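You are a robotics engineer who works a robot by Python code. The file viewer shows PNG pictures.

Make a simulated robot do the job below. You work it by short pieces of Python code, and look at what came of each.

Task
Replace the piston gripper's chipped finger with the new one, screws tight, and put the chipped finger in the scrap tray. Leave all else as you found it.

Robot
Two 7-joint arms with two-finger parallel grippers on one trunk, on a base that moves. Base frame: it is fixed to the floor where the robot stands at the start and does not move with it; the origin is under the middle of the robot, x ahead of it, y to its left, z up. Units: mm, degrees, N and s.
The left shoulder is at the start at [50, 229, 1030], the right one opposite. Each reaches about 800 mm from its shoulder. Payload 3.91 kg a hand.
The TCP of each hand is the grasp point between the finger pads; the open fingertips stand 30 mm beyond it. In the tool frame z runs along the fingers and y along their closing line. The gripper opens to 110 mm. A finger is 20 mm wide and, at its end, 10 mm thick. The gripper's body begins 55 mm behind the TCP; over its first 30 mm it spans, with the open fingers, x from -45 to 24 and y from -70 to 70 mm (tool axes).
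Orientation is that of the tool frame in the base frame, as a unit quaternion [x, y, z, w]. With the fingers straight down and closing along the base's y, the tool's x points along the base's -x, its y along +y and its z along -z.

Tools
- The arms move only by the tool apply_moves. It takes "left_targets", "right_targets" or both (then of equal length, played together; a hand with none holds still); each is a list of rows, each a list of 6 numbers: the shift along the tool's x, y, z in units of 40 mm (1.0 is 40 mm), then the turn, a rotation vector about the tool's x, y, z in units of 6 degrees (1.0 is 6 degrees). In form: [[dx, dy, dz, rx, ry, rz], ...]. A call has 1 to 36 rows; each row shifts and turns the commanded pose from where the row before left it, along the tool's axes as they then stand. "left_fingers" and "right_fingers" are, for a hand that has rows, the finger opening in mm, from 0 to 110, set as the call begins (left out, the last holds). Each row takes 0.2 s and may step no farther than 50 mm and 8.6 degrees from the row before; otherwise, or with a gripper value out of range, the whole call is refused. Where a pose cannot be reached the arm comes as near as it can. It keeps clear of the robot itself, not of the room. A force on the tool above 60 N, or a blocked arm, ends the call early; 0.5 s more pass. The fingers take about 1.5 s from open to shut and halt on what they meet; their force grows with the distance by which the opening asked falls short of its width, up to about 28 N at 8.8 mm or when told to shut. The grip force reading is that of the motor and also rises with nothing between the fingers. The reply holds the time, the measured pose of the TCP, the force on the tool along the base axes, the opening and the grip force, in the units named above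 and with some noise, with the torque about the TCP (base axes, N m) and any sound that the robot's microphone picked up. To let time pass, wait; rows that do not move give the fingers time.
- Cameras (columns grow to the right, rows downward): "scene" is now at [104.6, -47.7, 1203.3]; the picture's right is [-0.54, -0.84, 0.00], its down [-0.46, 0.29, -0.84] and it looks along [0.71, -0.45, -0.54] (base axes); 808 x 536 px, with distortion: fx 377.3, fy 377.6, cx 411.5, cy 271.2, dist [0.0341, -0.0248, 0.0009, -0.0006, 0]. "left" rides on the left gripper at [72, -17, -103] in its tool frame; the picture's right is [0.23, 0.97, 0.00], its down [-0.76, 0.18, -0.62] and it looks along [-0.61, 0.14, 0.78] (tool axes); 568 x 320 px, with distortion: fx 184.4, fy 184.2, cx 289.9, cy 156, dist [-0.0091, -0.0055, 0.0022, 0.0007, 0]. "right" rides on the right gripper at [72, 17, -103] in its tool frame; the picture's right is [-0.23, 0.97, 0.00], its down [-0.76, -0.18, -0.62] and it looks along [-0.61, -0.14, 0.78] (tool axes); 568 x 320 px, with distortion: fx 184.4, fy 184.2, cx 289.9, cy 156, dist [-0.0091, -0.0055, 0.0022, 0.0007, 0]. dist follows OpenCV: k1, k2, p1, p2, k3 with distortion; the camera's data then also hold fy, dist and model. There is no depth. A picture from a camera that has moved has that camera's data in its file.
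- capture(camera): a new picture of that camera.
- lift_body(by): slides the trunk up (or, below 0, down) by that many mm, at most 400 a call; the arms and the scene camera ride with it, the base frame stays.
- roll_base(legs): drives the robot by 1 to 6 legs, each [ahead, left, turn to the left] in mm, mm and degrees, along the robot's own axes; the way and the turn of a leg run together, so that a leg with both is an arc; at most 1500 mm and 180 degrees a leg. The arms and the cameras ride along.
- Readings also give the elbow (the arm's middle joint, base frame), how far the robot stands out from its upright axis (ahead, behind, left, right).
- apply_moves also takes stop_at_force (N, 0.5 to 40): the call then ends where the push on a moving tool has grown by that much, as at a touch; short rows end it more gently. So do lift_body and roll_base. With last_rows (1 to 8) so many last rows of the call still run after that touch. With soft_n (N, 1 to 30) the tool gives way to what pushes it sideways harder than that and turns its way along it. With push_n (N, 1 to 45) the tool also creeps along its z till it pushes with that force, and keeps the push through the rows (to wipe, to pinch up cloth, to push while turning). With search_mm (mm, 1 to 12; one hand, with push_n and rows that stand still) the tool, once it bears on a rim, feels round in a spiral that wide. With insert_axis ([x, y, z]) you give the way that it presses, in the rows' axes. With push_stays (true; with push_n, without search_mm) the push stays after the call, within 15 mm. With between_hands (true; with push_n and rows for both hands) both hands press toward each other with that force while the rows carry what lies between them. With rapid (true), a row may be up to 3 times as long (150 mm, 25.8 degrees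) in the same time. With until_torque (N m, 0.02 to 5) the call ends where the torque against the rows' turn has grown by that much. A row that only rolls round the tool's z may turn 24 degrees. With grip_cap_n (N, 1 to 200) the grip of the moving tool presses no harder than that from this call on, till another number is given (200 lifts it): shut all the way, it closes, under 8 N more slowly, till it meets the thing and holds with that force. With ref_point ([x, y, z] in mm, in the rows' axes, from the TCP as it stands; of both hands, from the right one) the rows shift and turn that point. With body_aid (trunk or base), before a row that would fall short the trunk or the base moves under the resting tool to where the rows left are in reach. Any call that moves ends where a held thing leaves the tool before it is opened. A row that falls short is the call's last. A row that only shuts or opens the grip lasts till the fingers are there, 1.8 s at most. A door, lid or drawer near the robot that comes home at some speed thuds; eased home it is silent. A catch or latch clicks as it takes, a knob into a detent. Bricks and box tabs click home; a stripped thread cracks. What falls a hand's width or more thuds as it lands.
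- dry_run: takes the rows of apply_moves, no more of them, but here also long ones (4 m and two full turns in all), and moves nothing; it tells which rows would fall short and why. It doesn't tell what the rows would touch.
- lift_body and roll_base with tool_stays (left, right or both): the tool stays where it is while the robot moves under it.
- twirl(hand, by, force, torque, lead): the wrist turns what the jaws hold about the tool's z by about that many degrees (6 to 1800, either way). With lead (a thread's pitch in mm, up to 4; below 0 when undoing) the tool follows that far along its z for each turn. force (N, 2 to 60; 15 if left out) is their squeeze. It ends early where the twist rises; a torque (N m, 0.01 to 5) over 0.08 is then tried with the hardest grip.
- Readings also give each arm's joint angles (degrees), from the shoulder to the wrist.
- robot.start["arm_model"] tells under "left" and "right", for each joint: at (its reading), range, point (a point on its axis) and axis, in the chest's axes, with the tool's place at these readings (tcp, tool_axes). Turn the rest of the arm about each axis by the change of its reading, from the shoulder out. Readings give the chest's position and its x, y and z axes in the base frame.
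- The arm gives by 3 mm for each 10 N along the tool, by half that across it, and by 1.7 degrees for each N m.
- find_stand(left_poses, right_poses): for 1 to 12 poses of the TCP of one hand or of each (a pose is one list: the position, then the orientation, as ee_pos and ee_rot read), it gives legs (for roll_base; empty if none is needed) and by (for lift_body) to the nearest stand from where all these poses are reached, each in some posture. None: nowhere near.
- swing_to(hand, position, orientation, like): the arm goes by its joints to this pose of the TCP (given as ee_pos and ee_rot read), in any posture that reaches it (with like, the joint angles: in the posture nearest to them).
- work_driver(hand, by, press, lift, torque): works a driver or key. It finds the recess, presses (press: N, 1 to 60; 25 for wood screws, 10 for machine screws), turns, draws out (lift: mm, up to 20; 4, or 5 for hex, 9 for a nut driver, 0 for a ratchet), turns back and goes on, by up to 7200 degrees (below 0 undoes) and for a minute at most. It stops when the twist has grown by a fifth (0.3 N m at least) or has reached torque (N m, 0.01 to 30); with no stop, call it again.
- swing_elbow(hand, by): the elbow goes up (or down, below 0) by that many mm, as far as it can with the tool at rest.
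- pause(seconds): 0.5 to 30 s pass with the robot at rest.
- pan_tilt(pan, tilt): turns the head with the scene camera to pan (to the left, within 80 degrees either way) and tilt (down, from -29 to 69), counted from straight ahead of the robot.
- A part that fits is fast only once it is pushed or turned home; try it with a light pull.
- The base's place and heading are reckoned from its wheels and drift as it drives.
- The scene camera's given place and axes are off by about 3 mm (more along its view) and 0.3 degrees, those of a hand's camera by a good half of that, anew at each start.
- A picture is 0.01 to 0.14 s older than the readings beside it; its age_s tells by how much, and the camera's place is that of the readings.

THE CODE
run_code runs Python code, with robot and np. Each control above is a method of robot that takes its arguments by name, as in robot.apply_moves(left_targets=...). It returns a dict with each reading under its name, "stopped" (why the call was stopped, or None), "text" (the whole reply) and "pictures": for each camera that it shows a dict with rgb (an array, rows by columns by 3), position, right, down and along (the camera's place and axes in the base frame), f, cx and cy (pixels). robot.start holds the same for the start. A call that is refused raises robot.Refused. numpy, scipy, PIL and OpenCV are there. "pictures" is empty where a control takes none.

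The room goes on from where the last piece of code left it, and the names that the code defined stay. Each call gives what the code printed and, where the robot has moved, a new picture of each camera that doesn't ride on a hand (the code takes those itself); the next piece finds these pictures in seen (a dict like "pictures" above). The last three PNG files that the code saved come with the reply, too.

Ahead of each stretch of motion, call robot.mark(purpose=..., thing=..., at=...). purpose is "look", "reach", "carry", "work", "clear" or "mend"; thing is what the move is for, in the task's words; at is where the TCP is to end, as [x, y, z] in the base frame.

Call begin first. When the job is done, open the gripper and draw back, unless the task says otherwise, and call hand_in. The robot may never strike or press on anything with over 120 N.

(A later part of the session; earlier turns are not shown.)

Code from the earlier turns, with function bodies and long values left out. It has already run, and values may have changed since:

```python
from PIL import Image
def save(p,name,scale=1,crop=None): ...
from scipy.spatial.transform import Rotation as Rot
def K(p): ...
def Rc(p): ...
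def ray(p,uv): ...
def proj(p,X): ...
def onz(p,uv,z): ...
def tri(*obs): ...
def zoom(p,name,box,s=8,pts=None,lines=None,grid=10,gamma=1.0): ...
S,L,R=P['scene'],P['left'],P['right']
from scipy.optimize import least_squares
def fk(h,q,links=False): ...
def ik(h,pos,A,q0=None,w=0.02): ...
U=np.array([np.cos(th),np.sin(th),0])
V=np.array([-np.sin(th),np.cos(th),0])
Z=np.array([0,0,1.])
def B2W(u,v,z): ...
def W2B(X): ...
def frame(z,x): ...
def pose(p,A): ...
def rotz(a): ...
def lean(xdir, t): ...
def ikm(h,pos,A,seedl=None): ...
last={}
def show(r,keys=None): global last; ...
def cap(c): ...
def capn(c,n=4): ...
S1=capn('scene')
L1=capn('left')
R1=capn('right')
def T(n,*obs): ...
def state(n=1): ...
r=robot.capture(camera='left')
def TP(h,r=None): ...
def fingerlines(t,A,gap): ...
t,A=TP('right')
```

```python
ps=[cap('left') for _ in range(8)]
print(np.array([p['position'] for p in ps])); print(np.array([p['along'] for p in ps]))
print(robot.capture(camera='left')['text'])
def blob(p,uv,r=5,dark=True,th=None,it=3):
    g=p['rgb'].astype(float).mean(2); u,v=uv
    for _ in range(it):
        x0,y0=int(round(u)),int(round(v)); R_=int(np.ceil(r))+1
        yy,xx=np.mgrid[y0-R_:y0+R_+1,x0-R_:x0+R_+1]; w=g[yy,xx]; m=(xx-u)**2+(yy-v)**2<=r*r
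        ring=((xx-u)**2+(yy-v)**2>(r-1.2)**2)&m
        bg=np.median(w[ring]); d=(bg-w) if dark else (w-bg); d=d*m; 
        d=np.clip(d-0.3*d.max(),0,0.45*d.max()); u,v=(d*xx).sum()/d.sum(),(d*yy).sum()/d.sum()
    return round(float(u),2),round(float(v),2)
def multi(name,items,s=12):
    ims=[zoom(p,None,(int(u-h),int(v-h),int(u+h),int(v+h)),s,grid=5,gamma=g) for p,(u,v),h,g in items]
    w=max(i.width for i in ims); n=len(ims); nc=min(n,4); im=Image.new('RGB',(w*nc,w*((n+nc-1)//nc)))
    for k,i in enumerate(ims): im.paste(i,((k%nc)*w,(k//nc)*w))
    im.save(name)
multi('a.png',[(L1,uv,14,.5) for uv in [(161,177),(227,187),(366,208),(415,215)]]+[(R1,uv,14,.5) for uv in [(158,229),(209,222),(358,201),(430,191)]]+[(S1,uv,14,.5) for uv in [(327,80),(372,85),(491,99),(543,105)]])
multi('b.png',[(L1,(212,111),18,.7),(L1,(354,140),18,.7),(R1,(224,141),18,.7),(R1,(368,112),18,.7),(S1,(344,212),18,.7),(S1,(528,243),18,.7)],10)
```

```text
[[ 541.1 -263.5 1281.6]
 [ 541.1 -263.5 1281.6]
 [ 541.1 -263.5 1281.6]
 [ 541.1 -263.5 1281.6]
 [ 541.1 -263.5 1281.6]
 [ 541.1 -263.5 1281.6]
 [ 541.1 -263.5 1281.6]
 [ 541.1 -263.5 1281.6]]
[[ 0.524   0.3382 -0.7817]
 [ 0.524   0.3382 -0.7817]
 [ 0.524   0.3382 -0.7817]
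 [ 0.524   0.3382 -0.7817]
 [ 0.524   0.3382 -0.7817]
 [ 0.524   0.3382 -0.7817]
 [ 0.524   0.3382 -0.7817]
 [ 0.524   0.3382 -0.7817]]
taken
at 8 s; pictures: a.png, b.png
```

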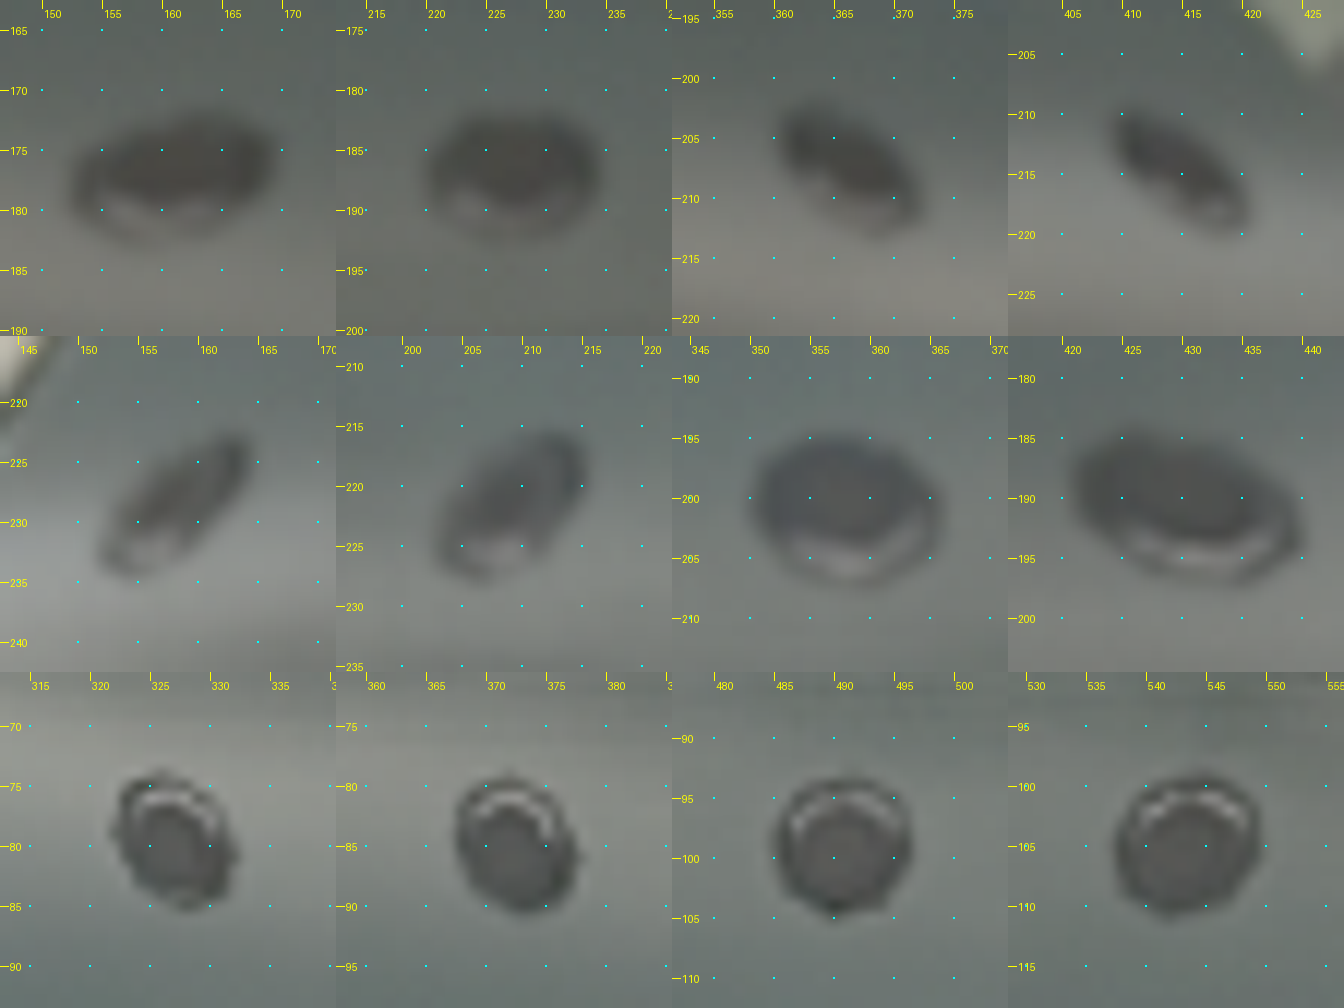

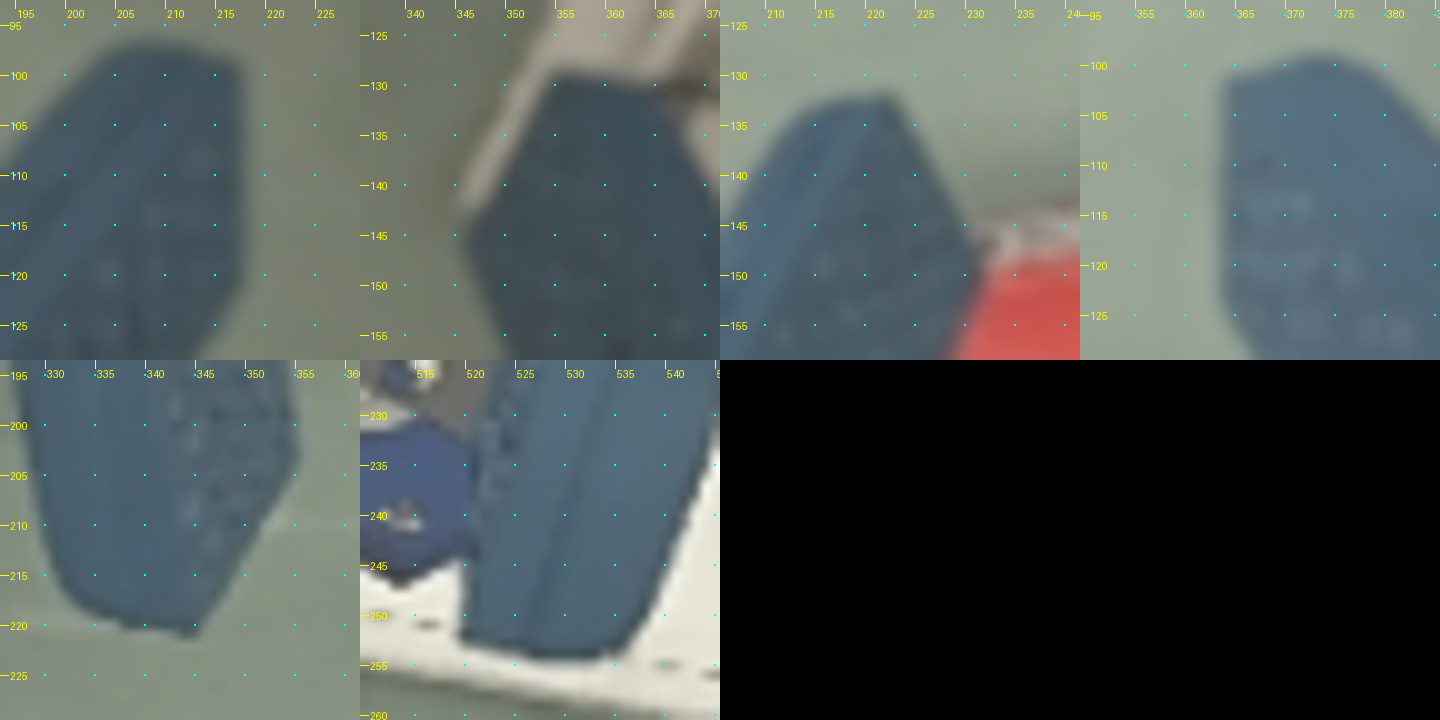

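```python
def mountR(h):
    s=1 if h=='left' else -1; a=np.radians(13.18); b=np.radians(38.45)
    rt=np.array([s*np.sin(a),np.cos(a),0]); fw=np.array([-np.cos(a),s*np.sin(a),0])
    al=fw*np.sin(b)+np.array([0,0,np.cos(b)]); return np.array([rt,np.cross(al,rt),al]).T
MOUNT={'left':np.array([72.4,-16.8,-102.9]),'right':np.array([72.4,16.8,-102.9])}
def tcp_from(p,h):
    A=Rc(p)@mountR(h).T; return np.array(p['position'])-A@MOUNT[h],A
def now(h): return tcp_from(cap(h),h)
PICS={}; OBS=[]; STAND=1
def reg(name,p,cam,stand,tl,tr):
    PICS[name]=dict(p=p,cam=cam,stand=stand,left=tl,right=tr)
def snap(tag,cams=('scene','left','right'),n=3):
    tl,tr=now('left'),now('right')
    for c in cams: reg(c[0].upper()+tag,capn(c,n),c,STAND,tl,tr)
tl,tr=tcp_from(L,'left'),tcp_from(R,'right')
for n,p,c in [('S0',S,'scene'),('L0',L,'left'),('R0',R,'right')]: reg(n,p,c,0,tl,tr)
tl,tr=tcp_from(L1,'left'),tcp_from(R1,'right')
for n,p,c in [('S1',S1,'scene'),('L1',L1,'left'),('R1',R1,'right')]: reg(n,p,c,1,tl,tr)
def ob(pic,sig=0.5,**kw):
    global OBS
    for k,uv in kw.items():
        OBS=[o for o in OBS if not(o[0]==pic and o[1]==k)]
        if uv is not None: OBS.append((pic,k,np.array(uv,float),sig))
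# tool marks: Tl_/Tr_ + b1..b4 (y from - to +), f{m,p}{a,b}: finger -y/+y, corner +x (a) / -x (b)
ob('L1',.6,Tl_b1=(161,177.3),Tl_b2=(227.2,187.2),Tl_b3=(366.4,207.7),Tl_b4=(414.8,214.9),Tl_fma=(218,98.5),Tl_fmb=(218,121.3),Tl_fpa=(354.5,128),Tl_fpb=(345.2,146))
ob('R1',.6,Tr_b1=(158.2,228.6),Tr_b2=(209.2,221.8),Tr_b3=(358.2,201),Tr_b4=(430.3,190.7),Tr_fma=(223,131.2),Tr_fmb=(232.3,149),Tr_fpa=(363.6,101.3),Tr_fpb=(363.6,124))
ob('S1',.6,Tl_b4=(327,79.7),Tl_b3=(372.4,84.8),Tl_b2=(490.7,99),Tl_b1=(543.4,105),Tl_fpa=(345.3,221.4),Tl_fpb=(355.6,203.8),Tl_fma=(519.3,252.6))
ob('S0',h1=(97,380),h2=(126.5,364.3),h3=(153.6,350),h4=(178.6,336.5),boltL=(263,282),boltR=(336,245.3),s_in=(296.3,187.7),s_out=(305.2,184.6),dot=(290,188.8),g_in=(248,204),g_out=(236.2,207.8),rc1=(76.5,403),rc2=(205.3,332.7),rp1=(41,347.2),rp2=(156,295.3),tip=(71.2,349.7),short=(140.5,302.3))
ob('L0',h1=(282.2,155.3),h2=(271.8,155.8),h3=(261.9,156.8),h4=(251.7,157.7),rc1=(290.7,149),rc2=(241.5,153.2),tip=(286.3,174.3))
ob('R0',h1=(453.3,118.6),h2=(440.1,124.3),h3=(427.2,130.1),rc1=(465,107.3),rp1=(464.7,148.5),tip=(457.7,140.8),boltL=(365.3,162.3),boltR=(318.6,182))
ob('S1',h1=(209,317.4),h2=(228,322.2),h3=(247.2,326.9),h4=(266.4,331.6),tip=(236.3,277),short=(301.7,273),boltL=(367.8,340.2),boltR=(478.7,367.8),s_in=(470.8,282.7),s_out=(487,286),g_in=(397.6,267.2),g_out=(382.7,264.2),dot=(452.6,283),rc1=(184.5,324.3),rc2=(276.3,347.6),rp1=(246,254.8),rp2=(323.8,271.5))
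ob('L1',h1=(411.5,110.5),h2=(400.6,107.8),h3=(389.6,104.8),h4=(378.4,102),tip=(395.7,136.5),boltL=(319.7,97.8),boltR=(255.2,82.3),s_in=(260.2,127.2),s_out=(250.2,125.2),g_in=(304.4,136.1),g_out=(313.5,138),dot=(271,125.8),rc1=(425.3,105.7),rc2=(373.7,90.7),rp1=(389.7,151.5))
ob('R1',s_in=(479,80.2),s_out=(466,82.7),boltL=(510,25),boltR=(425.2,42.3),dot=(499.3,71.2))
CAL={c:np.zeros(6) for c in ('scene','left','right')}; STO={0:np.zeros(3),1:np.zeros(3)}; REF=1; LM={}
TG=np.array([24,50,30,-62,9.5,55.3,30.])
def toolmark(k,g):
    if k[0]=='b': return np.array([g[0],[-g[1],-g[2],g[2],g[1]][int(k[1])-1],g[3]])
    return np.array([g[4]*(1 if k[2]=='a' else -1),g[5]*(1 if k[1]=='p' else -1),g[6]])
def fixp(p,cam,cal=None,so=None):
    c=(cal or CAL)[cam]; M=Rc(p); o=np.array(p['position'])+M@c[:3]; M=M@Rot.from_rotvec(np.radians(c[3:])).as_matrix()
    if so is not None:
        Q=rotz(so[2]); c0=np.array([700,-200,0.]); o=Q@(o-c0)+c0+np.array([so[0],so[1],0]); M=Q@M
    q=dict(p); q.update(position=o,right=M[:,0],down=M[:,1],along=M[:,2]); return q
def C(name):
    d=PICS[name]; return fixp(d['p'],d['cam'],None,STO[d['stand']])
def pj(p,X):
    Xc=(np.atleast_2d(X)-p['position'])@np.array([p['right'],p['down'],p['along']]).T
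    x=Xc[:,0]/Xc[:,2];y=Xc[:,1]/Xc[:,2];r2=x*x+y*y;k1,k2,p1,p2,k3=p['dist'];f=1+k1*r2+k2*r2*r2
    return np.c_[(x*f+2*p1*x*y+p2*(r2+2*x*x))*p['f']+p['cx'],(y*f+p1*(r2+2*y*y)+2*p2*x*y)*p['fy']+p['cy']]
EXTRA=[]
def ba(verbose=True,skip=()):
    global TG
    obs=[o for o in OBS if o[0] not in skip]
    names=sorted({o[1] for o in obs if o[1][0]!='T'}); names=[n for n in names if sum(o[1]==n for o in obs)>1]
    obs=[o for o in obs if o[1][0]=='T' or o[1] in names]
    for n in names:
        if n not in LM: LM[n]=tri(*[(C(o[0]),o[2]) for o in obs if o[1]==n])[0]
    st=[s for s in STO if s!=REF]; cams=['scene','left','right']
    x0=np.r_[np.concatenate([CAL[c] for c in cams]),TG,np.concatenate([STO[s] for s in st]),np.concatenate([LM[n] for n in names])]
    by={}
    for o in obs: by.setdefault(o[0],[]).append(o)
    def un(x):
        cal={c:x[6*i:6*i+6] for i,c in enumerate(cams)}; g=x[18:25]; so={s:x[25+3*i:28+3*i] for i,s in enumerate(st)}; so[REF]=np.zeros(3)
        lm=dict(zip(names,x[25+3*len(st):].reshape(-1,3))); return cal,g,so,lm
    def f(x,det=False):
        cal,g,so,lm=un(x); out=[]; D=[]
        for pn,os_ in by.items():
            d=PICS[pn]; pw=fixp(d['p'],d['cam'],cal,so[d['stand']]); tl_=[o for o in os_ if o[1][0]=='T']; w=[o for o in os_ if o[1][0]!='T']
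            if w:
                e=pj(pw,np.array([lm[o[1]] for o in w]))-np.array([o[2] for o in w]); out.append((e/np.array([[o[3]] for o in w])).ravel()); D+=[(pn,o[1],x_) for o,x_ in zip(w,e)]
            if tl_:
                pt=fixp(d['p'],d['cam'],cal); X=[]
                for o in tl_:
                    t,A=d['left' if o[1][1]=='l' else 'right']; X.append(t+A@toolmark(o[1][3:],g))
                e=pj(pt,np.array(X))-np.array([o[2] for o in tl_]); out.append((e/np.array([[o[3]] for o in tl_])).ravel()); D+=[(pn,o[1],x_) for o,x_ in zip(tl_,e)]
        if det: return D
        out+=[cal['scene']/[3,3,4,.35,.35,.35],cal['left']/[1.7,1.7,2.2,.2,.2,.2],cal['right']/[1.7,1.7,2.2,.2,.2,.2],(g[4:]-[9.5,55.3,30])/[.7,.5,.4]]+[so[s]/[10,10,1] for s in st]
        for fn in EXTRA: out.append(np.atleast_1d(fn(lm,cal)))
        return np.concatenate(out)
    s=least_squares(f,x0,loss='soft_l1',f_scale=2,max_nfev=25)
    cal,g,so,lm=un(s.x); CAL.update(cal); TG=g; STO.update(so); LM.update(lm)
    cov=np.linalg.pinv(s.jac.T@s.jac); sd=np.sqrt(np.diag(cov)); scal,sg,sso,slm=un(sd)
    D=f(s.x,True); print('rms',np.sqrt(np.mean([e**2 for _,_,e in D])).round(2),'outl',[(a,b,e.round(1).tolist()) for a,b,e in D if np.abs(e).max()>1.1])
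    if verbose:
        for c in cams: print(c,cal[c].round(2),scal[c].round(2))
        print('tool',g.round(2),{k:v.round(2) for k,v in so.items()})
        for n in names:
            if verbose is True or n in verbose: print(n,W2B(lm[n]).round(1),slm[n].round(1))
np.set_printoptions(suppress=True,linewidth=200)
ba()
```

```text
rms 0.19 outl []
scene [ 2.07  0.72 -2.78 -0.37  0.32 -0.02] [0.45 0.65 1.04 0.11 0.1  0.08]
left [ 1.09  1.71 -1.67 -0.02  0.27  0.1 ] [0.24 0.38 0.73 0.1  0.1  0.09]
right [-1.82 -1.89  2.59 -0.12  0.1  -0.  ] [0.21 0.38 0.72 0.11 0.09 0.08]
tool [ 23.25  45.56  25.02 -64.17   9.47  55.59  29.97] {0: array([ 1.2 ,  1.83, -0.19]), 1: array([0., 0., 0.])}
boltL [ 559.1 -326.9  863.2] [1.  1.  1.7]
boltR [ 556.8 -478.7  862. ] [1.  0.7 1.6]
dot [ 591.7 -428.2  977.5] [0.9 0.8 1.3]
g_in [ 604.4 -358.8  971.4] [1.2 0.9 1.5]
g_out [ 604.7 -339.8  971.6] [1.1 1.  1.5]
h1 [538.7 -98.6 865. ] [0.9 1.6 1.8]
h2 [ 538.2 -128.5  864.7] [0.9 1.5 1.8]
h3 [ 537.9 -158.2  864.4] [0.9 1.4 1.8]
h4 [ 537.2 -188.1  864.9] [0.9 1.3 1.8]
rc1 [519.9 -73.3 865.4] [0.9 1.6 1.8]
rc2 [ 517.3 -212.5  864.6] [0.9 1.2 1.8]
rp1 [668.7 -76.1 856.2] [1.3 1.9 2. ]
rp2 [ 667.2 -214.9  855.5] [1.5 1.5 2. ]
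s_in [ 603.2 -448.4  970.6] [1.  0.8 1.3]
s_out [ 603.2 -467.4  970.3] [1.  0.7 1.3]
short [ 646.2 -189.2  867.9] [1.4 1.5 1.9]
tip [612.8 -97.3 868.7] [1.1 1.7 1.8]
at 8 s; pictures: none, as the robot has not moved
```

```python
from scipy.spatial.transform import Slerp
from scipy.interpolate import PchipInterpolator, CubicSpline
def rows_from(poses):
    out=[]
    for (p0,A0),(p1,A1) in zip(poses[:-1],poses[1:]):
        out.append([float(x) for x in np.r_[A0.T@(p1-p0)/40,np.degrees(Rot.from_matrix(A0.T@A1).as_rotvec())/6]])
    return out
def dense(way,round_=0.35,m=40):
    # way: list of (p,A); corners are rounded by smoothing
    P_=[];Q=[]
    for (p0,A0),(p1,A1) in zip(way[:-1],way[1:]):
        rv=Rot.from_matrix(A0.T@A1).as_rotvec()
        for s in np.linspace(0,1,m,endpoint=False): P_.append(p0+(p1-p0)*s); Q.append(Rot.from_matrix(A0@Rot.from_rotvec(rv*s).as_matrix()).as_quat())
    P_.append(way[-1][0]);Q.append(Rot.from_matrix(way[-1][1]).as_quat()); P_=np.array(P_,float);Q=np.array(Q)
    for i in range(1,len(Q)):
        if Q[i]@Q[i-1]<0: Q[i]*=-1
    k=int(m*round_)
    if k and len(way)>2:
        X=np.c_[P_,Q]; Xp=np.r_[2*X[0]-X[k:0:-1],X,2*X[-1]-X[-2:-k-2:-1]]
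        X=np.array([Xp[i:i+2*k+1].mean(0) for i in range(len(X))]); P_,Q=X[:,:3],X[:,3:]
    return P_,Q/np.linalg.norm(Q,axis=1)[:,None]
def cost(P_,Q,vm,wm):
    dp=np.linalg.norm(np.diff(P_,axis=0),axis=1); da=np.degrees((Rot.from_quat(Q[:-1]).inv()*Rot.from_quat(Q[1:])).magnitude())
    return np.r_[0,np.cumsum(np.maximum(dp/vm,da/wm)+1e-6)]
def nrows(c): 
    T_=c[-1]; return max(2,int(np.ceil(T_+min(2.5,T_*.8))))
def sample(P_,Q,c,n):
    e=min(2.5,n/2.5); t=np.linspace(0,n,n*20+1); v=np.minimum(1,np.minimum(t,n-t)/e); s=np.r_[0,np.cumsum((v[1:]+v[:-1])/2)]; s=s[::20]/s[-1]*c[-1]
    p=np.array([np.interp(s,c,P_[:,i]) for i in range(3)]).T; q=np.array([np.interp(s,c,Q[:,i]) for i in range(4)]).T
    return [(p[i],Rot.from_quat(q[i]).as_matrix()) for i in range(n+1)]
def plan(left=None,right=None,vm=38,wm=7.5,round_=.35,n=None,start=None):
    D={}
    for h,w in (('left',left),('right',right)):
        if w is not None:
            P_,Q=dense([(start or {}).get(h) or now(h)]+list(w),round_); D[h]=(P_,Q,cost(P_,Q,vm,wm))
    n=n or max(nrows(d[2]) for d in D.values())
    return {h+'_targets':rows_from(sample(*d,n)) for h,d in D.items()}
def dry(pl):
    r=robot.dry_run(**pl); print(len(list(pl.values())[0]),'rows:',r['text'])
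def brief(r):
    last.update({k:v for k,v in r.items() if k not in('pictures','text')})
    print('t',r.get('clock'),'stopped:',r['stopped'])
    std=('clock','left_','right_','trunk','robot x','stands out','chest','head pan')
    for l in r['text'].split('\n'):
        if not l.startswith(std): print('  !',l)
    for h in ('left','right'):
        if h+'_ee_pos' in r: print(' ',h,'uvz',W2B(now(h)[0]).round(1),'F',r[h+'_force'],'M',r[h+'_ft_torque'],'gap',r[h+'_finger_gap'],'grip',r[h+'_grasp_force'],'q',r[h+'_joint angles'])
def go(pl,hold=0,**kw):
    pl={k:v+[[0]*6]*hold for k,v in pl.items()}
    r=robot.apply_moves(**pl,**kw); brief(r); return r
def mark(purpose,thing,at): robot.mark(purpose=purpose,thing=thing,at=[float(x) for x in at])
def az(a): return np.cos(np.radians(a))*U+np.sin(np.radians(a))*V
def about(ax,a): return Rot.from_rotvec(np.array(ax)/np.linalg.norm(ax)*np.radians(a)).as_matrix()
AL=lean(-V,0)
AHR=frame(V-Z,U)
wr=[(B2W(524+36*s,-735+255*s,1169+8*s),about(U,45*s)@lean(az(180*(1-s)),0)) for s in (.25,.5,.75,1)]
print(np.abs(wr[-1][1]-AHR).max())
wl=[(B2W(580,-190,1085),lean(az(255),0)),(B2W(613,-126,960),AL)]
pl=plan(left=wl,right=wr); dry(pl)
```

```text
1.1102230246251565e-16
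28 rows: every row is in reach
at 8 s; pictures: scene
```

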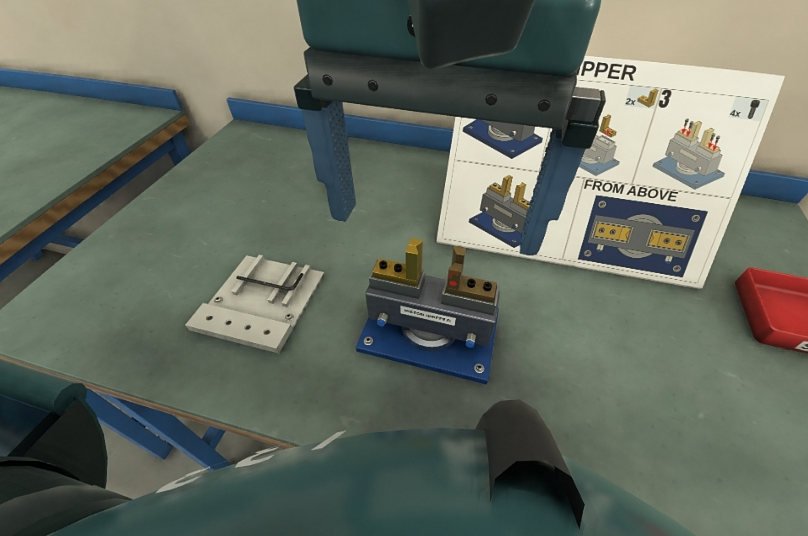

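```python
mark('reach','hex key',B2W(613,-126,891))
r=go(pl,left_fingers=34,right_fingers=30)
snap('2')
def pair(name,a,b,s=2):
    im=Image.new('RGB',(568*s,640*s))
    for i,p in enumerate((a,b)): im.paste(Image.fromarray(p['rgb']).resize((568*s,320*s),Image.BICUBIC),(0,320*s*i))
    im.save(name)
pair('a.png',C('L2'),C('R2'))
zoom(C('L2'),'b.png',(190,10,400,170),6,pts=[LM[k] for k in ('h1','h2','h3','h4','tip','short','rc1','rc2','rp1','rp2')])
```

```text
t 14.3 stopped: None
  ! left joints allow a turn about the tool's z of: [120.0, -220.0]
  ! right joints allow a turn about the tool's z of: [130.0, -240.0]
  left uvz [ 612.7 -126.4  959.9] F [0.2, -0.9, -0.9] M [0.02, 0.0, 0.0] gap 34.3 grip 0.1 q [98.5, 72.7, -101.8, 112.3, -88.8, 85.8, -50.2]
  right uvz [ 559.6 -479.1 1175.1] F [0.0, -0.1, 0.2] M [0.01, -0.02, -0.04] gap 29.8 grip 0.1 q [-35.1, 143.7, 56.5, 117.6, -19.6, 39.4, 45.5]
at 14 s; pictures: scene, a.png, b.png
```

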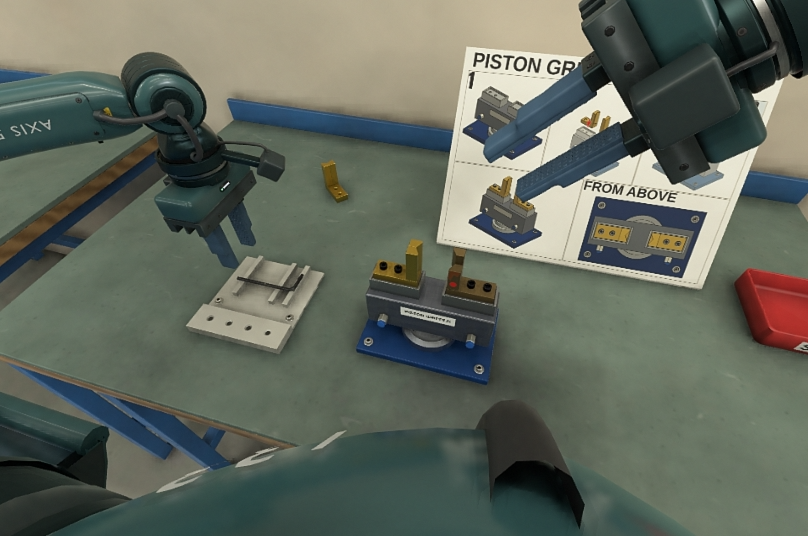

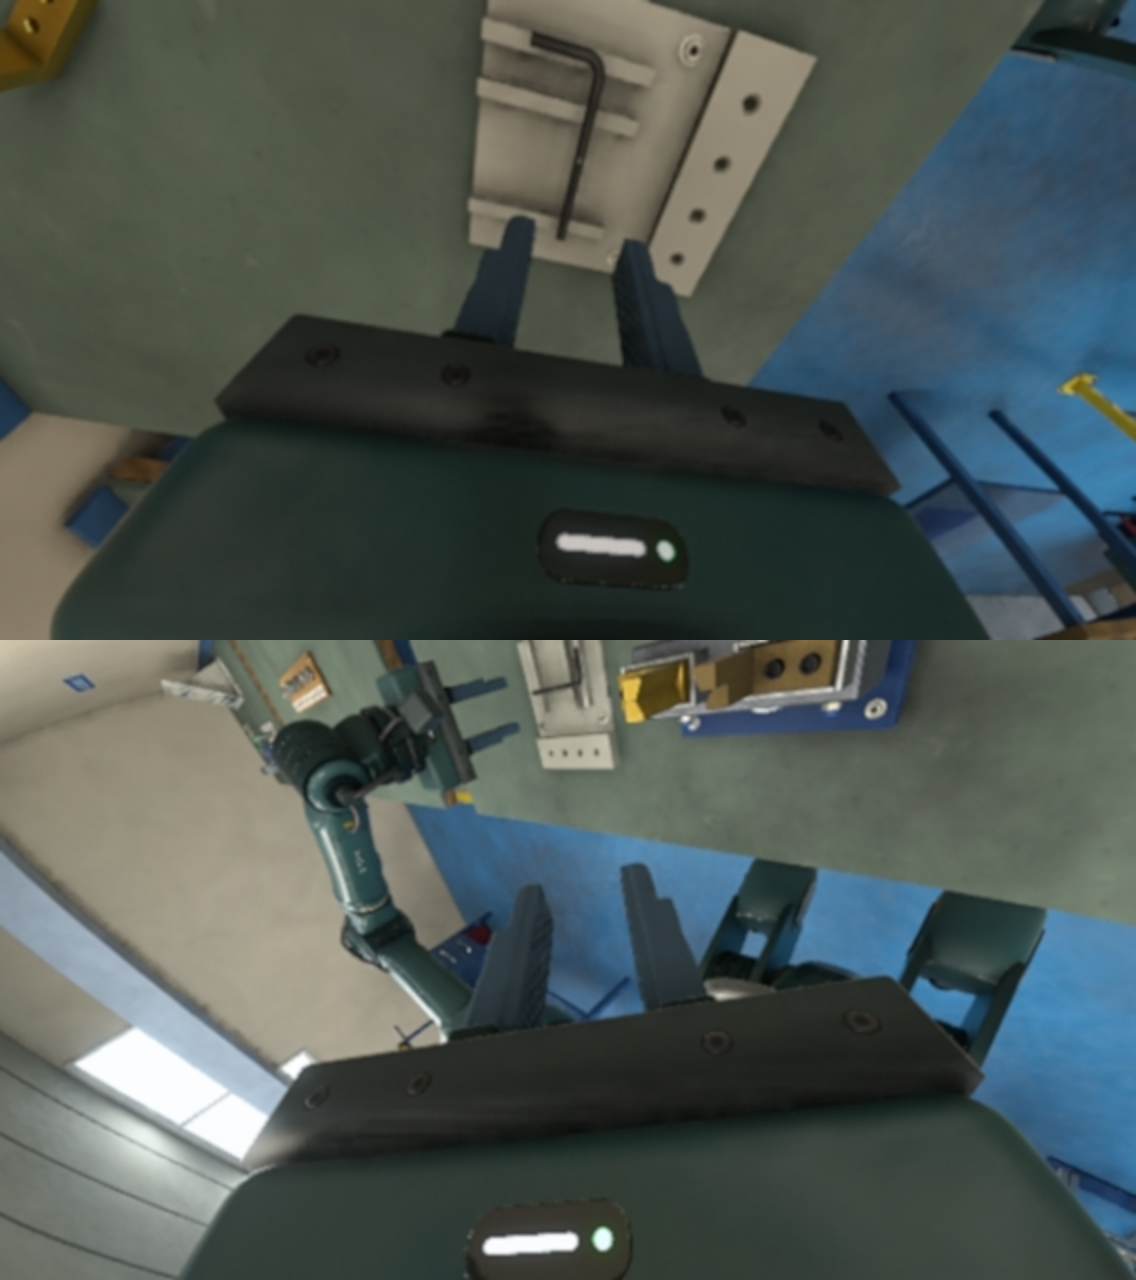

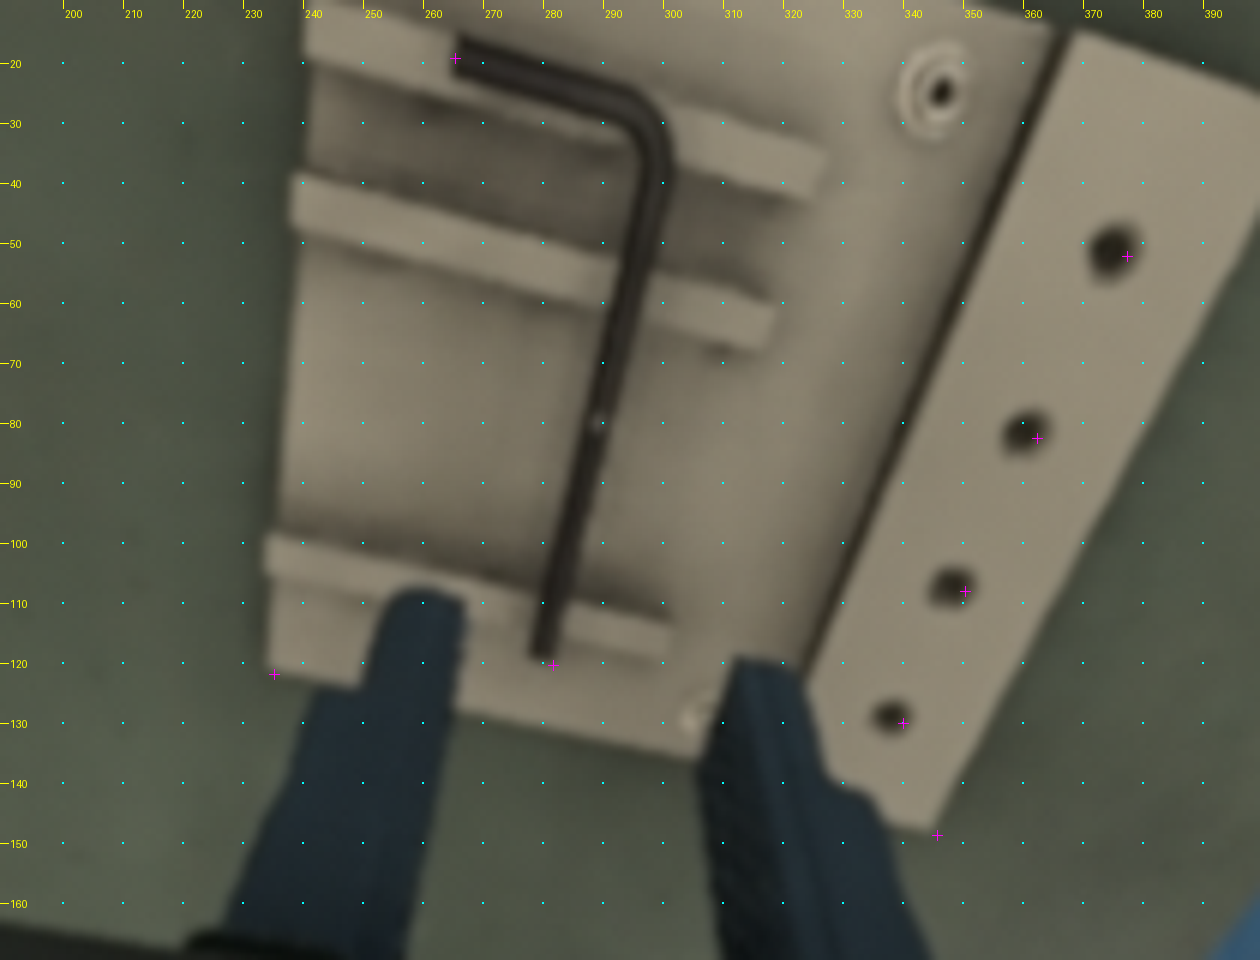

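```python
zoom(C('R2'),'a.png',(250,0,470,75),6,pts=[LM[k] for k in ('h1','h2','h3','h4','tip','short','rc1','rc2','s_in','s_out','boltL','boltR')],gamma=.8)
zoom(C('L2'),'b.png',(350,0,420,70),10,pts=[LM[k] for k in ('h4','rc2')])
zoom(C('S2'),'c.png',(305,150,365,210),12)
```

```text
at 14 s; pictures: a.png, b.png, c.png
```

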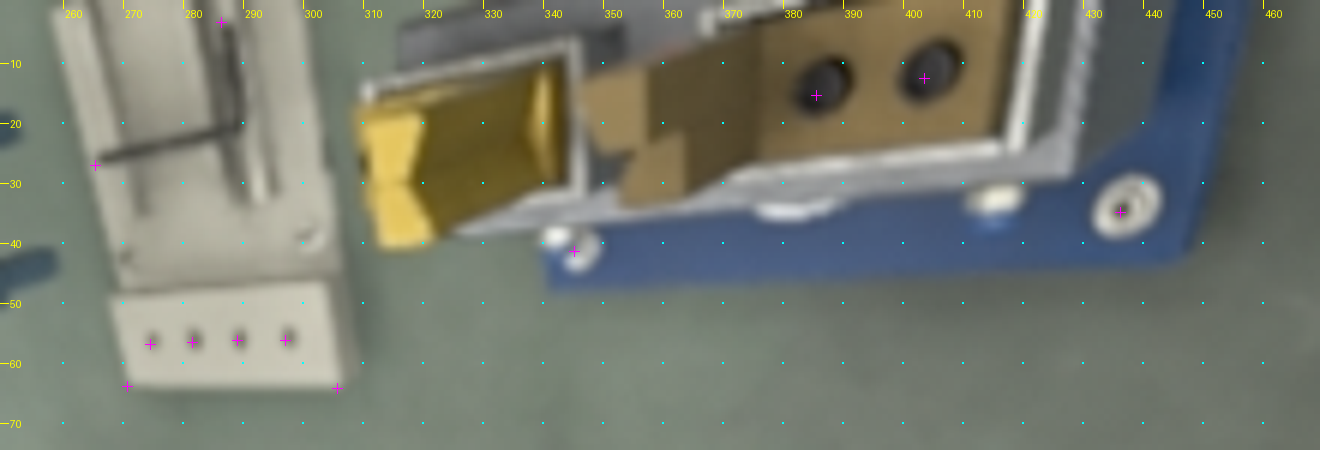

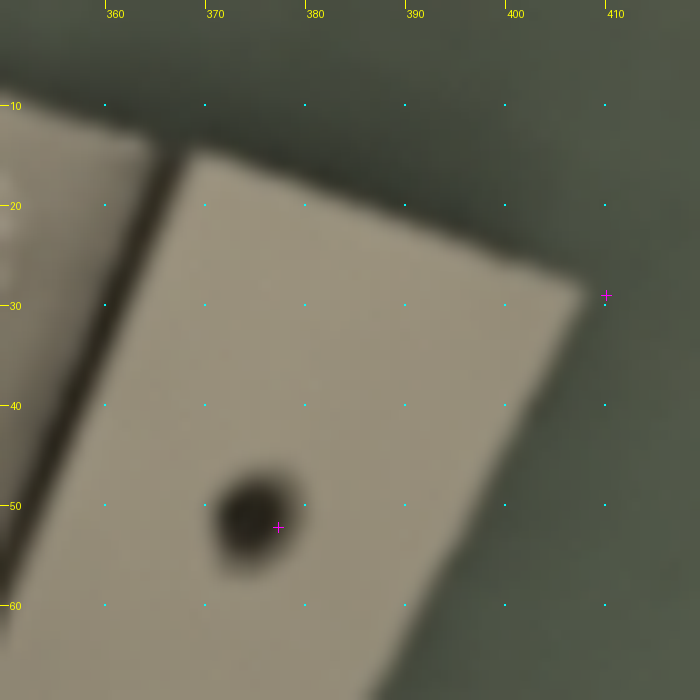

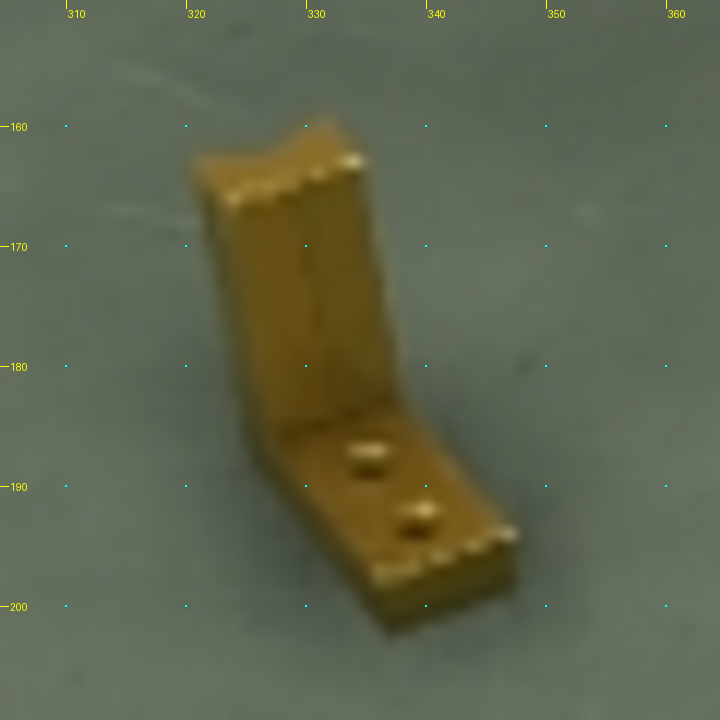

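```python
ob('L2',h4=(375.3,51.5),h3=(360.6,81.8),h2=(348.4,107.3),h1=(338.2,129),rc2=(408.6,28.2),rc1=(344.8,148.3),rp1=(233.8,121),tip=(279.7,119.6),short=(265,18.6))
ob('R2',h1=(274.9,56.4),h2=(282,56.2),h3=(289.6,56),h4=(297.6,55.8),rc1=(270.8,63.8),rc2=(306.5,64.2),tip=(265.5,26.2),s_in=(386.6,13.9),s_out=(404.6,11.3),boltR=(437.2,33.9))
ba()
zk=W2B(LM['tip'])[2]
for n,uv in [('a',(280.6,114)),('b',(289,80)),('c',(297.6,43)),('s1',(288,25.3)),('s2',(268,19.5)),('w1',(291.7,56)),('w2',(297.2,57.3))]: print(n,W2B(onz(C('L2'),uv,zk)).round(1))
for n,uv in [('bar1',(301.7,114)),('bar1',(300.3,119.4)),('bar2',(319,60.5)),('bar2',(316.4,67.8))]: print(n,W2B(onz(C('L2'),uv,zk-2.5)).round(1))
```

```text
rms 0.22 outl []
scene [ 1.81  0.66 -2.43 -0.37  0.41 -0.02] [0.33 0.57 0.7  0.08 0.06 0.06]
left [ 1.28  1.64 -1.45 -0.08  0.19  0.15] [0.2  0.32 0.5  0.06 0.06 0.07]
right [-1.57 -1.84  2.82 -0.06 -0.05  0.11] [0.16 0.3  0.47 0.06 0.05 0.06]
tool [ 23.28  45.43  24.95 -64.11   9.45  55.49  29.92] {0: array([ 0.47,  3.2 , -0.18]), 1: array([0., 0., 0.])}
boltL [ 560.1 -326.9  862. ] [0.5 0.5 0.9]
boltR [ 557.4 -479.   861.1] [0.4 0.5 0.8]
dot [ 592.6 -428.4  976.7] [0.5 0.5 0.8]
g_in [ 605.4 -358.9  970.5] [0.9 0.6 1.1]
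g_out [ 605.8 -339.8  970.6] [0.9 0.6 1. ]
h1 [540.4 -97.9 863.1] [0.5 0.4 0.8]
h2 [ 539.9 -127.9  862.8] [0.4 0.4 0.8]
h3 [ 539.3 -157.8  862.8] [0.4 0.4 0.7]
h4 [ 538.6 -187.7  863.3] [0.4 0.3 0.7]
rc1 [521.1 -72.6 864.1] [0.5 0.5 0.7]
rc2 [ 518.3 -212.3  863.3] [0.4 0.3 0.7]
rp1 [670.8 -75.5 854.3] [0.6 0.7 1. ]
rp2 [ 668.7 -214.8  854. ] [1.2 0.8 1.3]
s_in [ 604.2 -448.7  969.7] [0.4 0.4 0.7]
s_out [ 603.9 -467.8  969.6] [0.3 0.4 0.7]
short [ 646.7 -189.3  867.1] [0.5 0.4 1. ]
tip [615.  -96.6 866.7] [0.5 0.5 0.8]
a [ 615.7 -104.   866.7]
b [ 614.7 -143.5  866.7]
c [ 614.4 -177.8  866.7]
s1 [ 626.1 -189.1  866.7]
s2 [ 644.  -189.3  866.7]
w1 [ 617.2 -165.9  866.7]
w2 [ 611.8 -166.   866.7]
bar1 [ 591.3 -108.3  864.2]
bar1 [ 591.1 -101.1  864.2]
bar2 [ 589.8 -167.7  864.2]
bar2 [ 590.2 -160.7  864.2]
at 14 s; pictures: none, as the robot has not moved
```

```python
AK=lean(az(-90.8),0); PK=B2W(615,-128,888.8)
mark('reach','hex key',PK)
r=go(plan(left=[(PK,AK)],vm=20),left_fingers=22)
r=go({'left_targets':[[0]*6]},left_fingers=0)
snap('3',('scene','left'))
zoom(C('L3'),'a.png',(190,0,400,170),6,gamma=.8)
```

```text
t 16.0 stopped: None
  ! left joints allow a turn about the tool's z of: [120.0, -220.0]
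  left uvz [ 616.  -127.3  885.6] F [-0.4, -0.5, 0.1] M [0.0, -0.01, -0.01] gap 22.4 grip 0.2 q [91.3, 70.1, -107.4, 109.7, -95.2, 74.7, -49.8]
  right uvz [ 559.6 -479.3 1175.3] F [0.1, 0.0, 0.3] M [0.01, -0.02, -0.01] gap 29.8 grip 0.0 q [-35.1, 143.7, 56.5, 117.6, -19.6, 39.4, 45.4]
t 16.8 stopped: None
  ! left joints allow a turn about the tool's z of: [120.0, -220.0]
  left uvz [ 615.9 -127.3  885.6] F [0.0, 0.6, 0.2] M [0.02, 0.0, 0.0] gap 4.8 grip 28.1 q [91.3, 70.1, -107.4, 109.7, -95.3, 74.7, -49.8]
  right uvz [ 559.6 -479.3 1175.3] F [-0.3, -0.1, 0.9] M [0.0, -0.03, 0.04] gap 29.8 grip 0.0 q [-35.1, 143.7, 56.5, 117.6, -19.6, 39.4, 45.4]
at 17 s; pictures: scene, a.png
```

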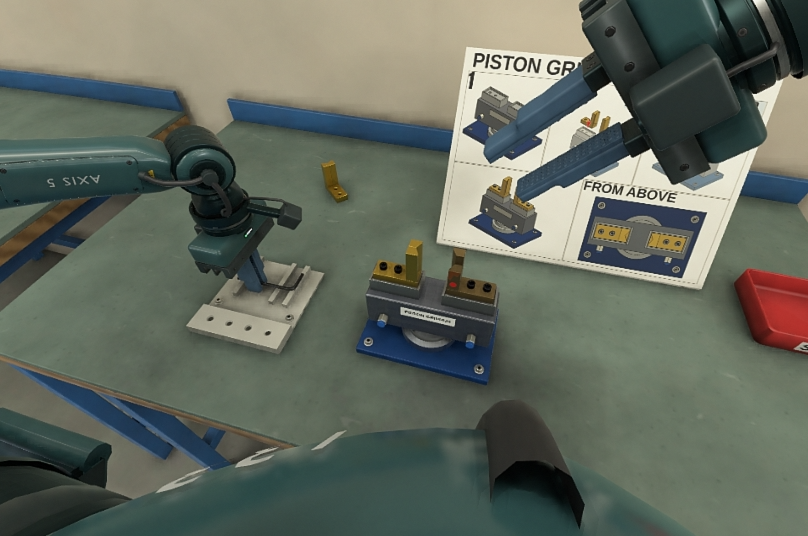

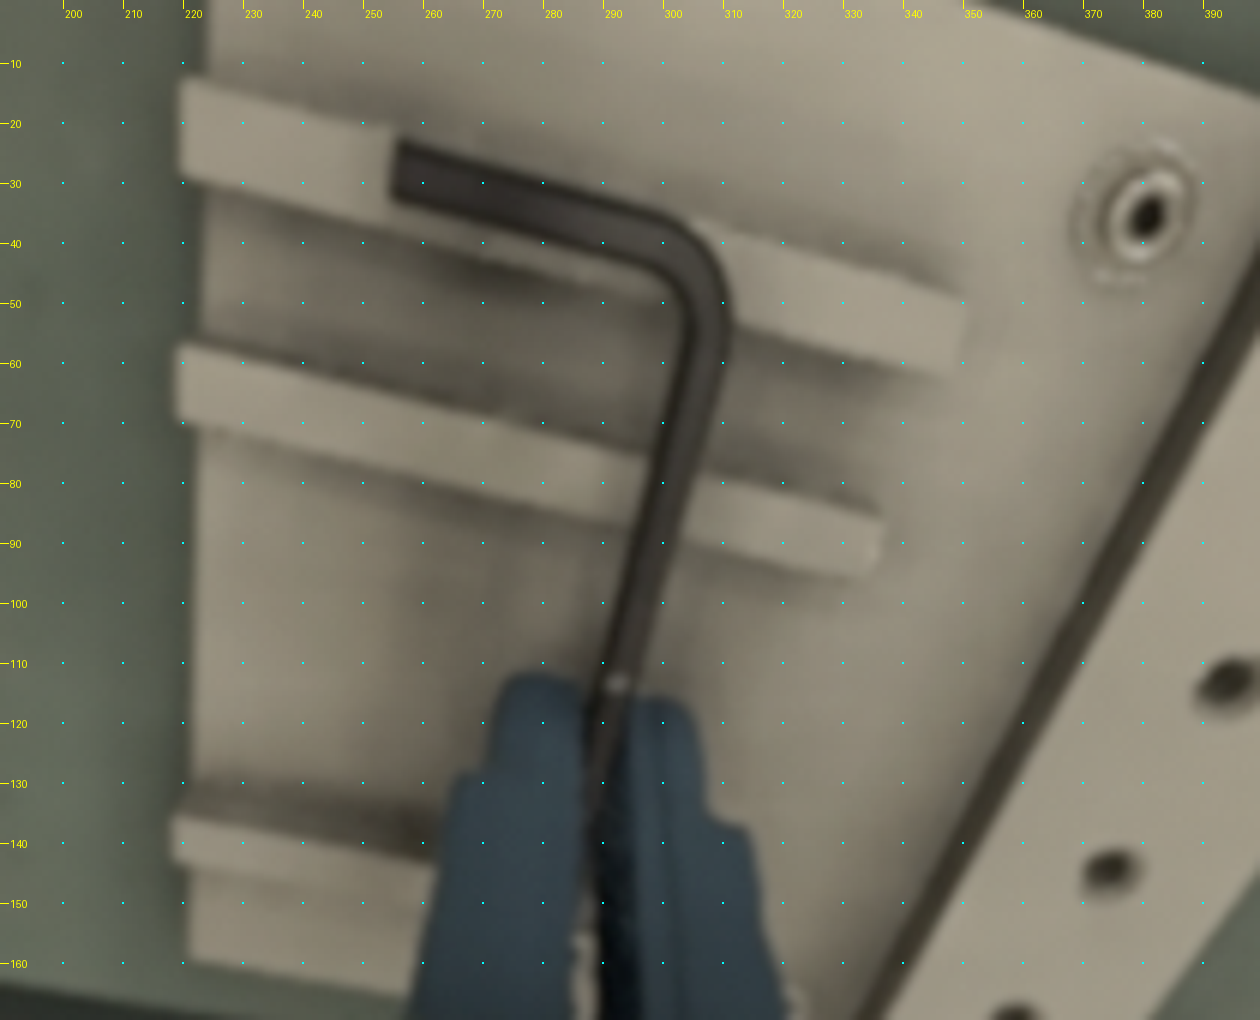

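```python
ob('L3',short=(255.3,27.8),h2=(374.9,144.8),h3=(394.5,113.7),rp1=(221,159.3))
KEY_PICK=now('left')
tR,AR=now('right')
AHL=np.array([-AR[:,2],-AR[:,0],AR[:,1]]).T; print(np.linalg.det(AHL))
bend=tR+AR[:,2]*55
PH=bend-AHL@np.array([62,0,18.8]); print(W2B(PH))
wl=[(B2W(615,-128,945),AK),(B2W(585,-220,1050),lean(-V,22)),(PH,AHL)]
pl=plan(left=wl); print(robot.dry_run(**pl)['text'])
mark('carry','hex key',PH)
r=go(pl)
snap('4')
pair('a.png',C('L4'),C('R4'))
```

```text
1.0000000000000004
[ 559.28747603 -383.4154931  1105.63394233]
every row is in reach
t 19.9 stopped: None
  ! left joints allow a turn about the tool's z of: [150.0, -240.0]
  left uvz [ 558.  -384.3 1109.4] F [-0.4, 0.0, 0.1] M [0.02, -0.01, 0.02] gap 4.8 grip 28.1 q [103.5, 59.9, -87.8, 126.3, -57.4, 55.4, -26.5]
  right uvz [ 558.4 -479.  1175.4] F [0.6, -0.2, -0.4] M [-0.02, -0.02, 0.0] gap 29.8 grip 0.0 q [-35.6, 143.5, 57.1, 117.6, -20.4, 39.6, 46.1]
at 20 s; pictures: scene, a.png
```

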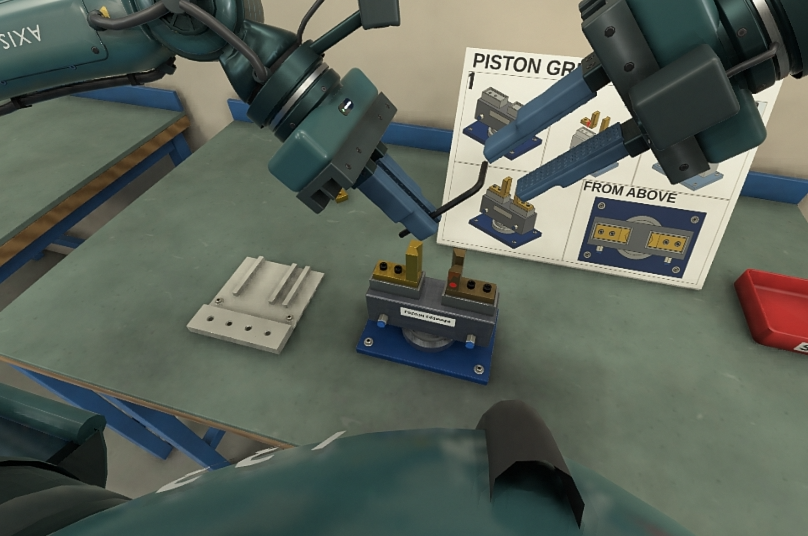

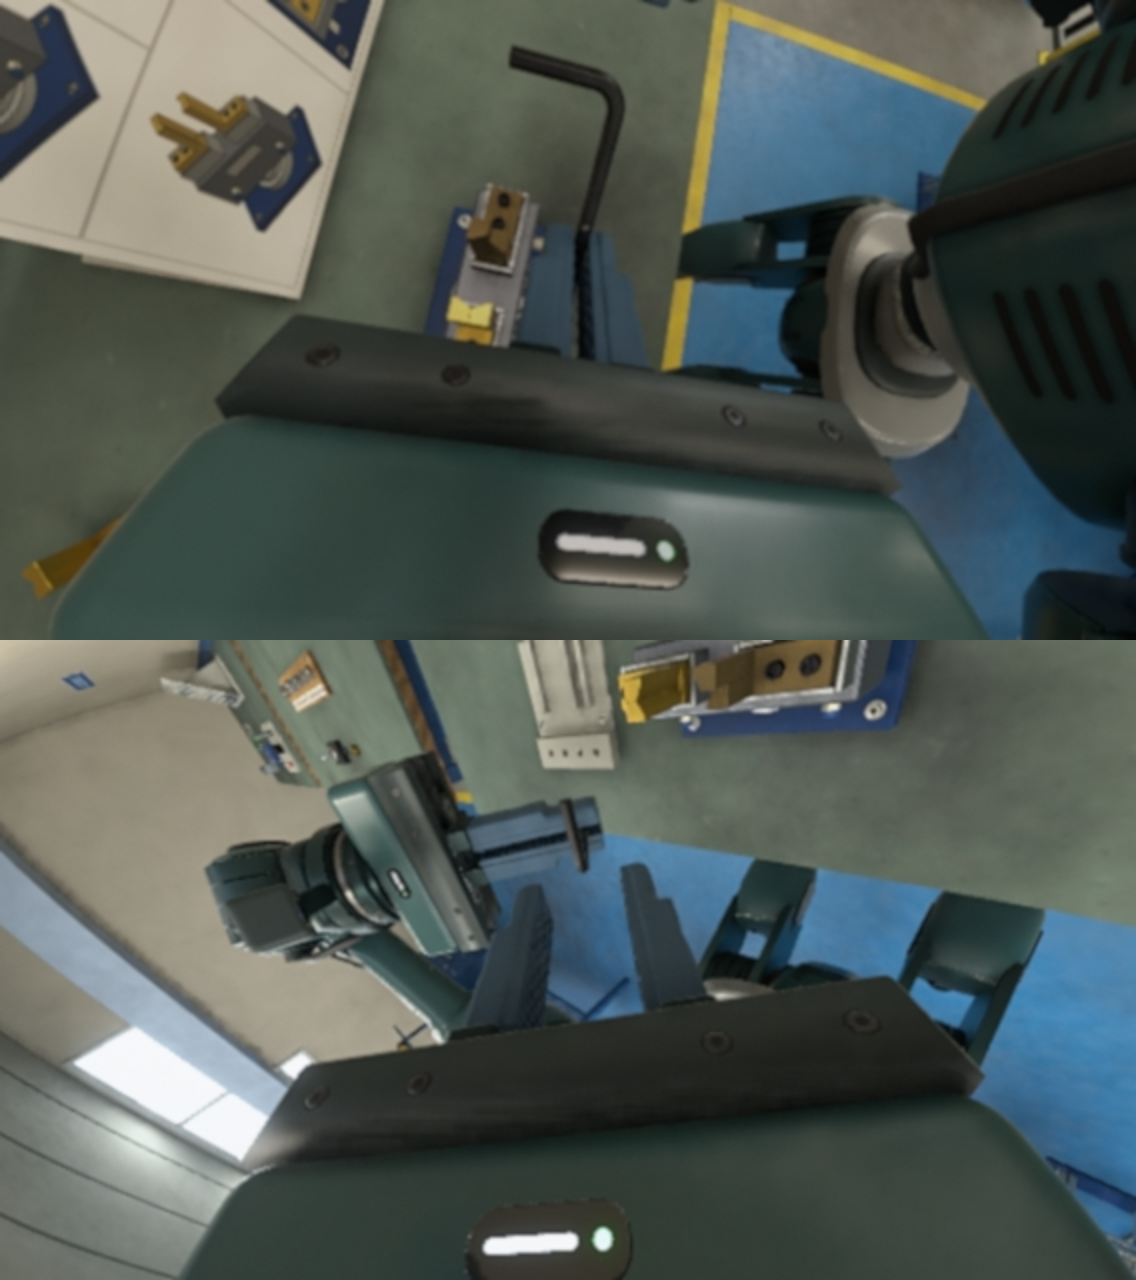

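```python
tL,A_L=now('left'); tR,AR=now('right')
def keylines(t,A,x=62,z=18.8): return [[t+A@np.array(v) for v in [(x-93,0,z),(x,0,z),(x,-32,z)]]]
zoom(C('S4'),'a.png',(390,130,540,250),8,lines=keylines(tL,A_L)+fingerlines(tR,AR,30)+fingerlines(tL,A_L,4.8),gamma=.8)
zoom(C('R4'),'b.png',(250,65,340,145),12,lines=keylines(tL,A_L),gamma=.7)
zoom(C('L4'),'c.png',(220,10,330,140),9,lines=keylines(tL,A_L),gamma=.7,pts=[LM['s_in'],LM['s_out']])
```

```text
at 20 s; pictures: a.png, b.png, c.png
```

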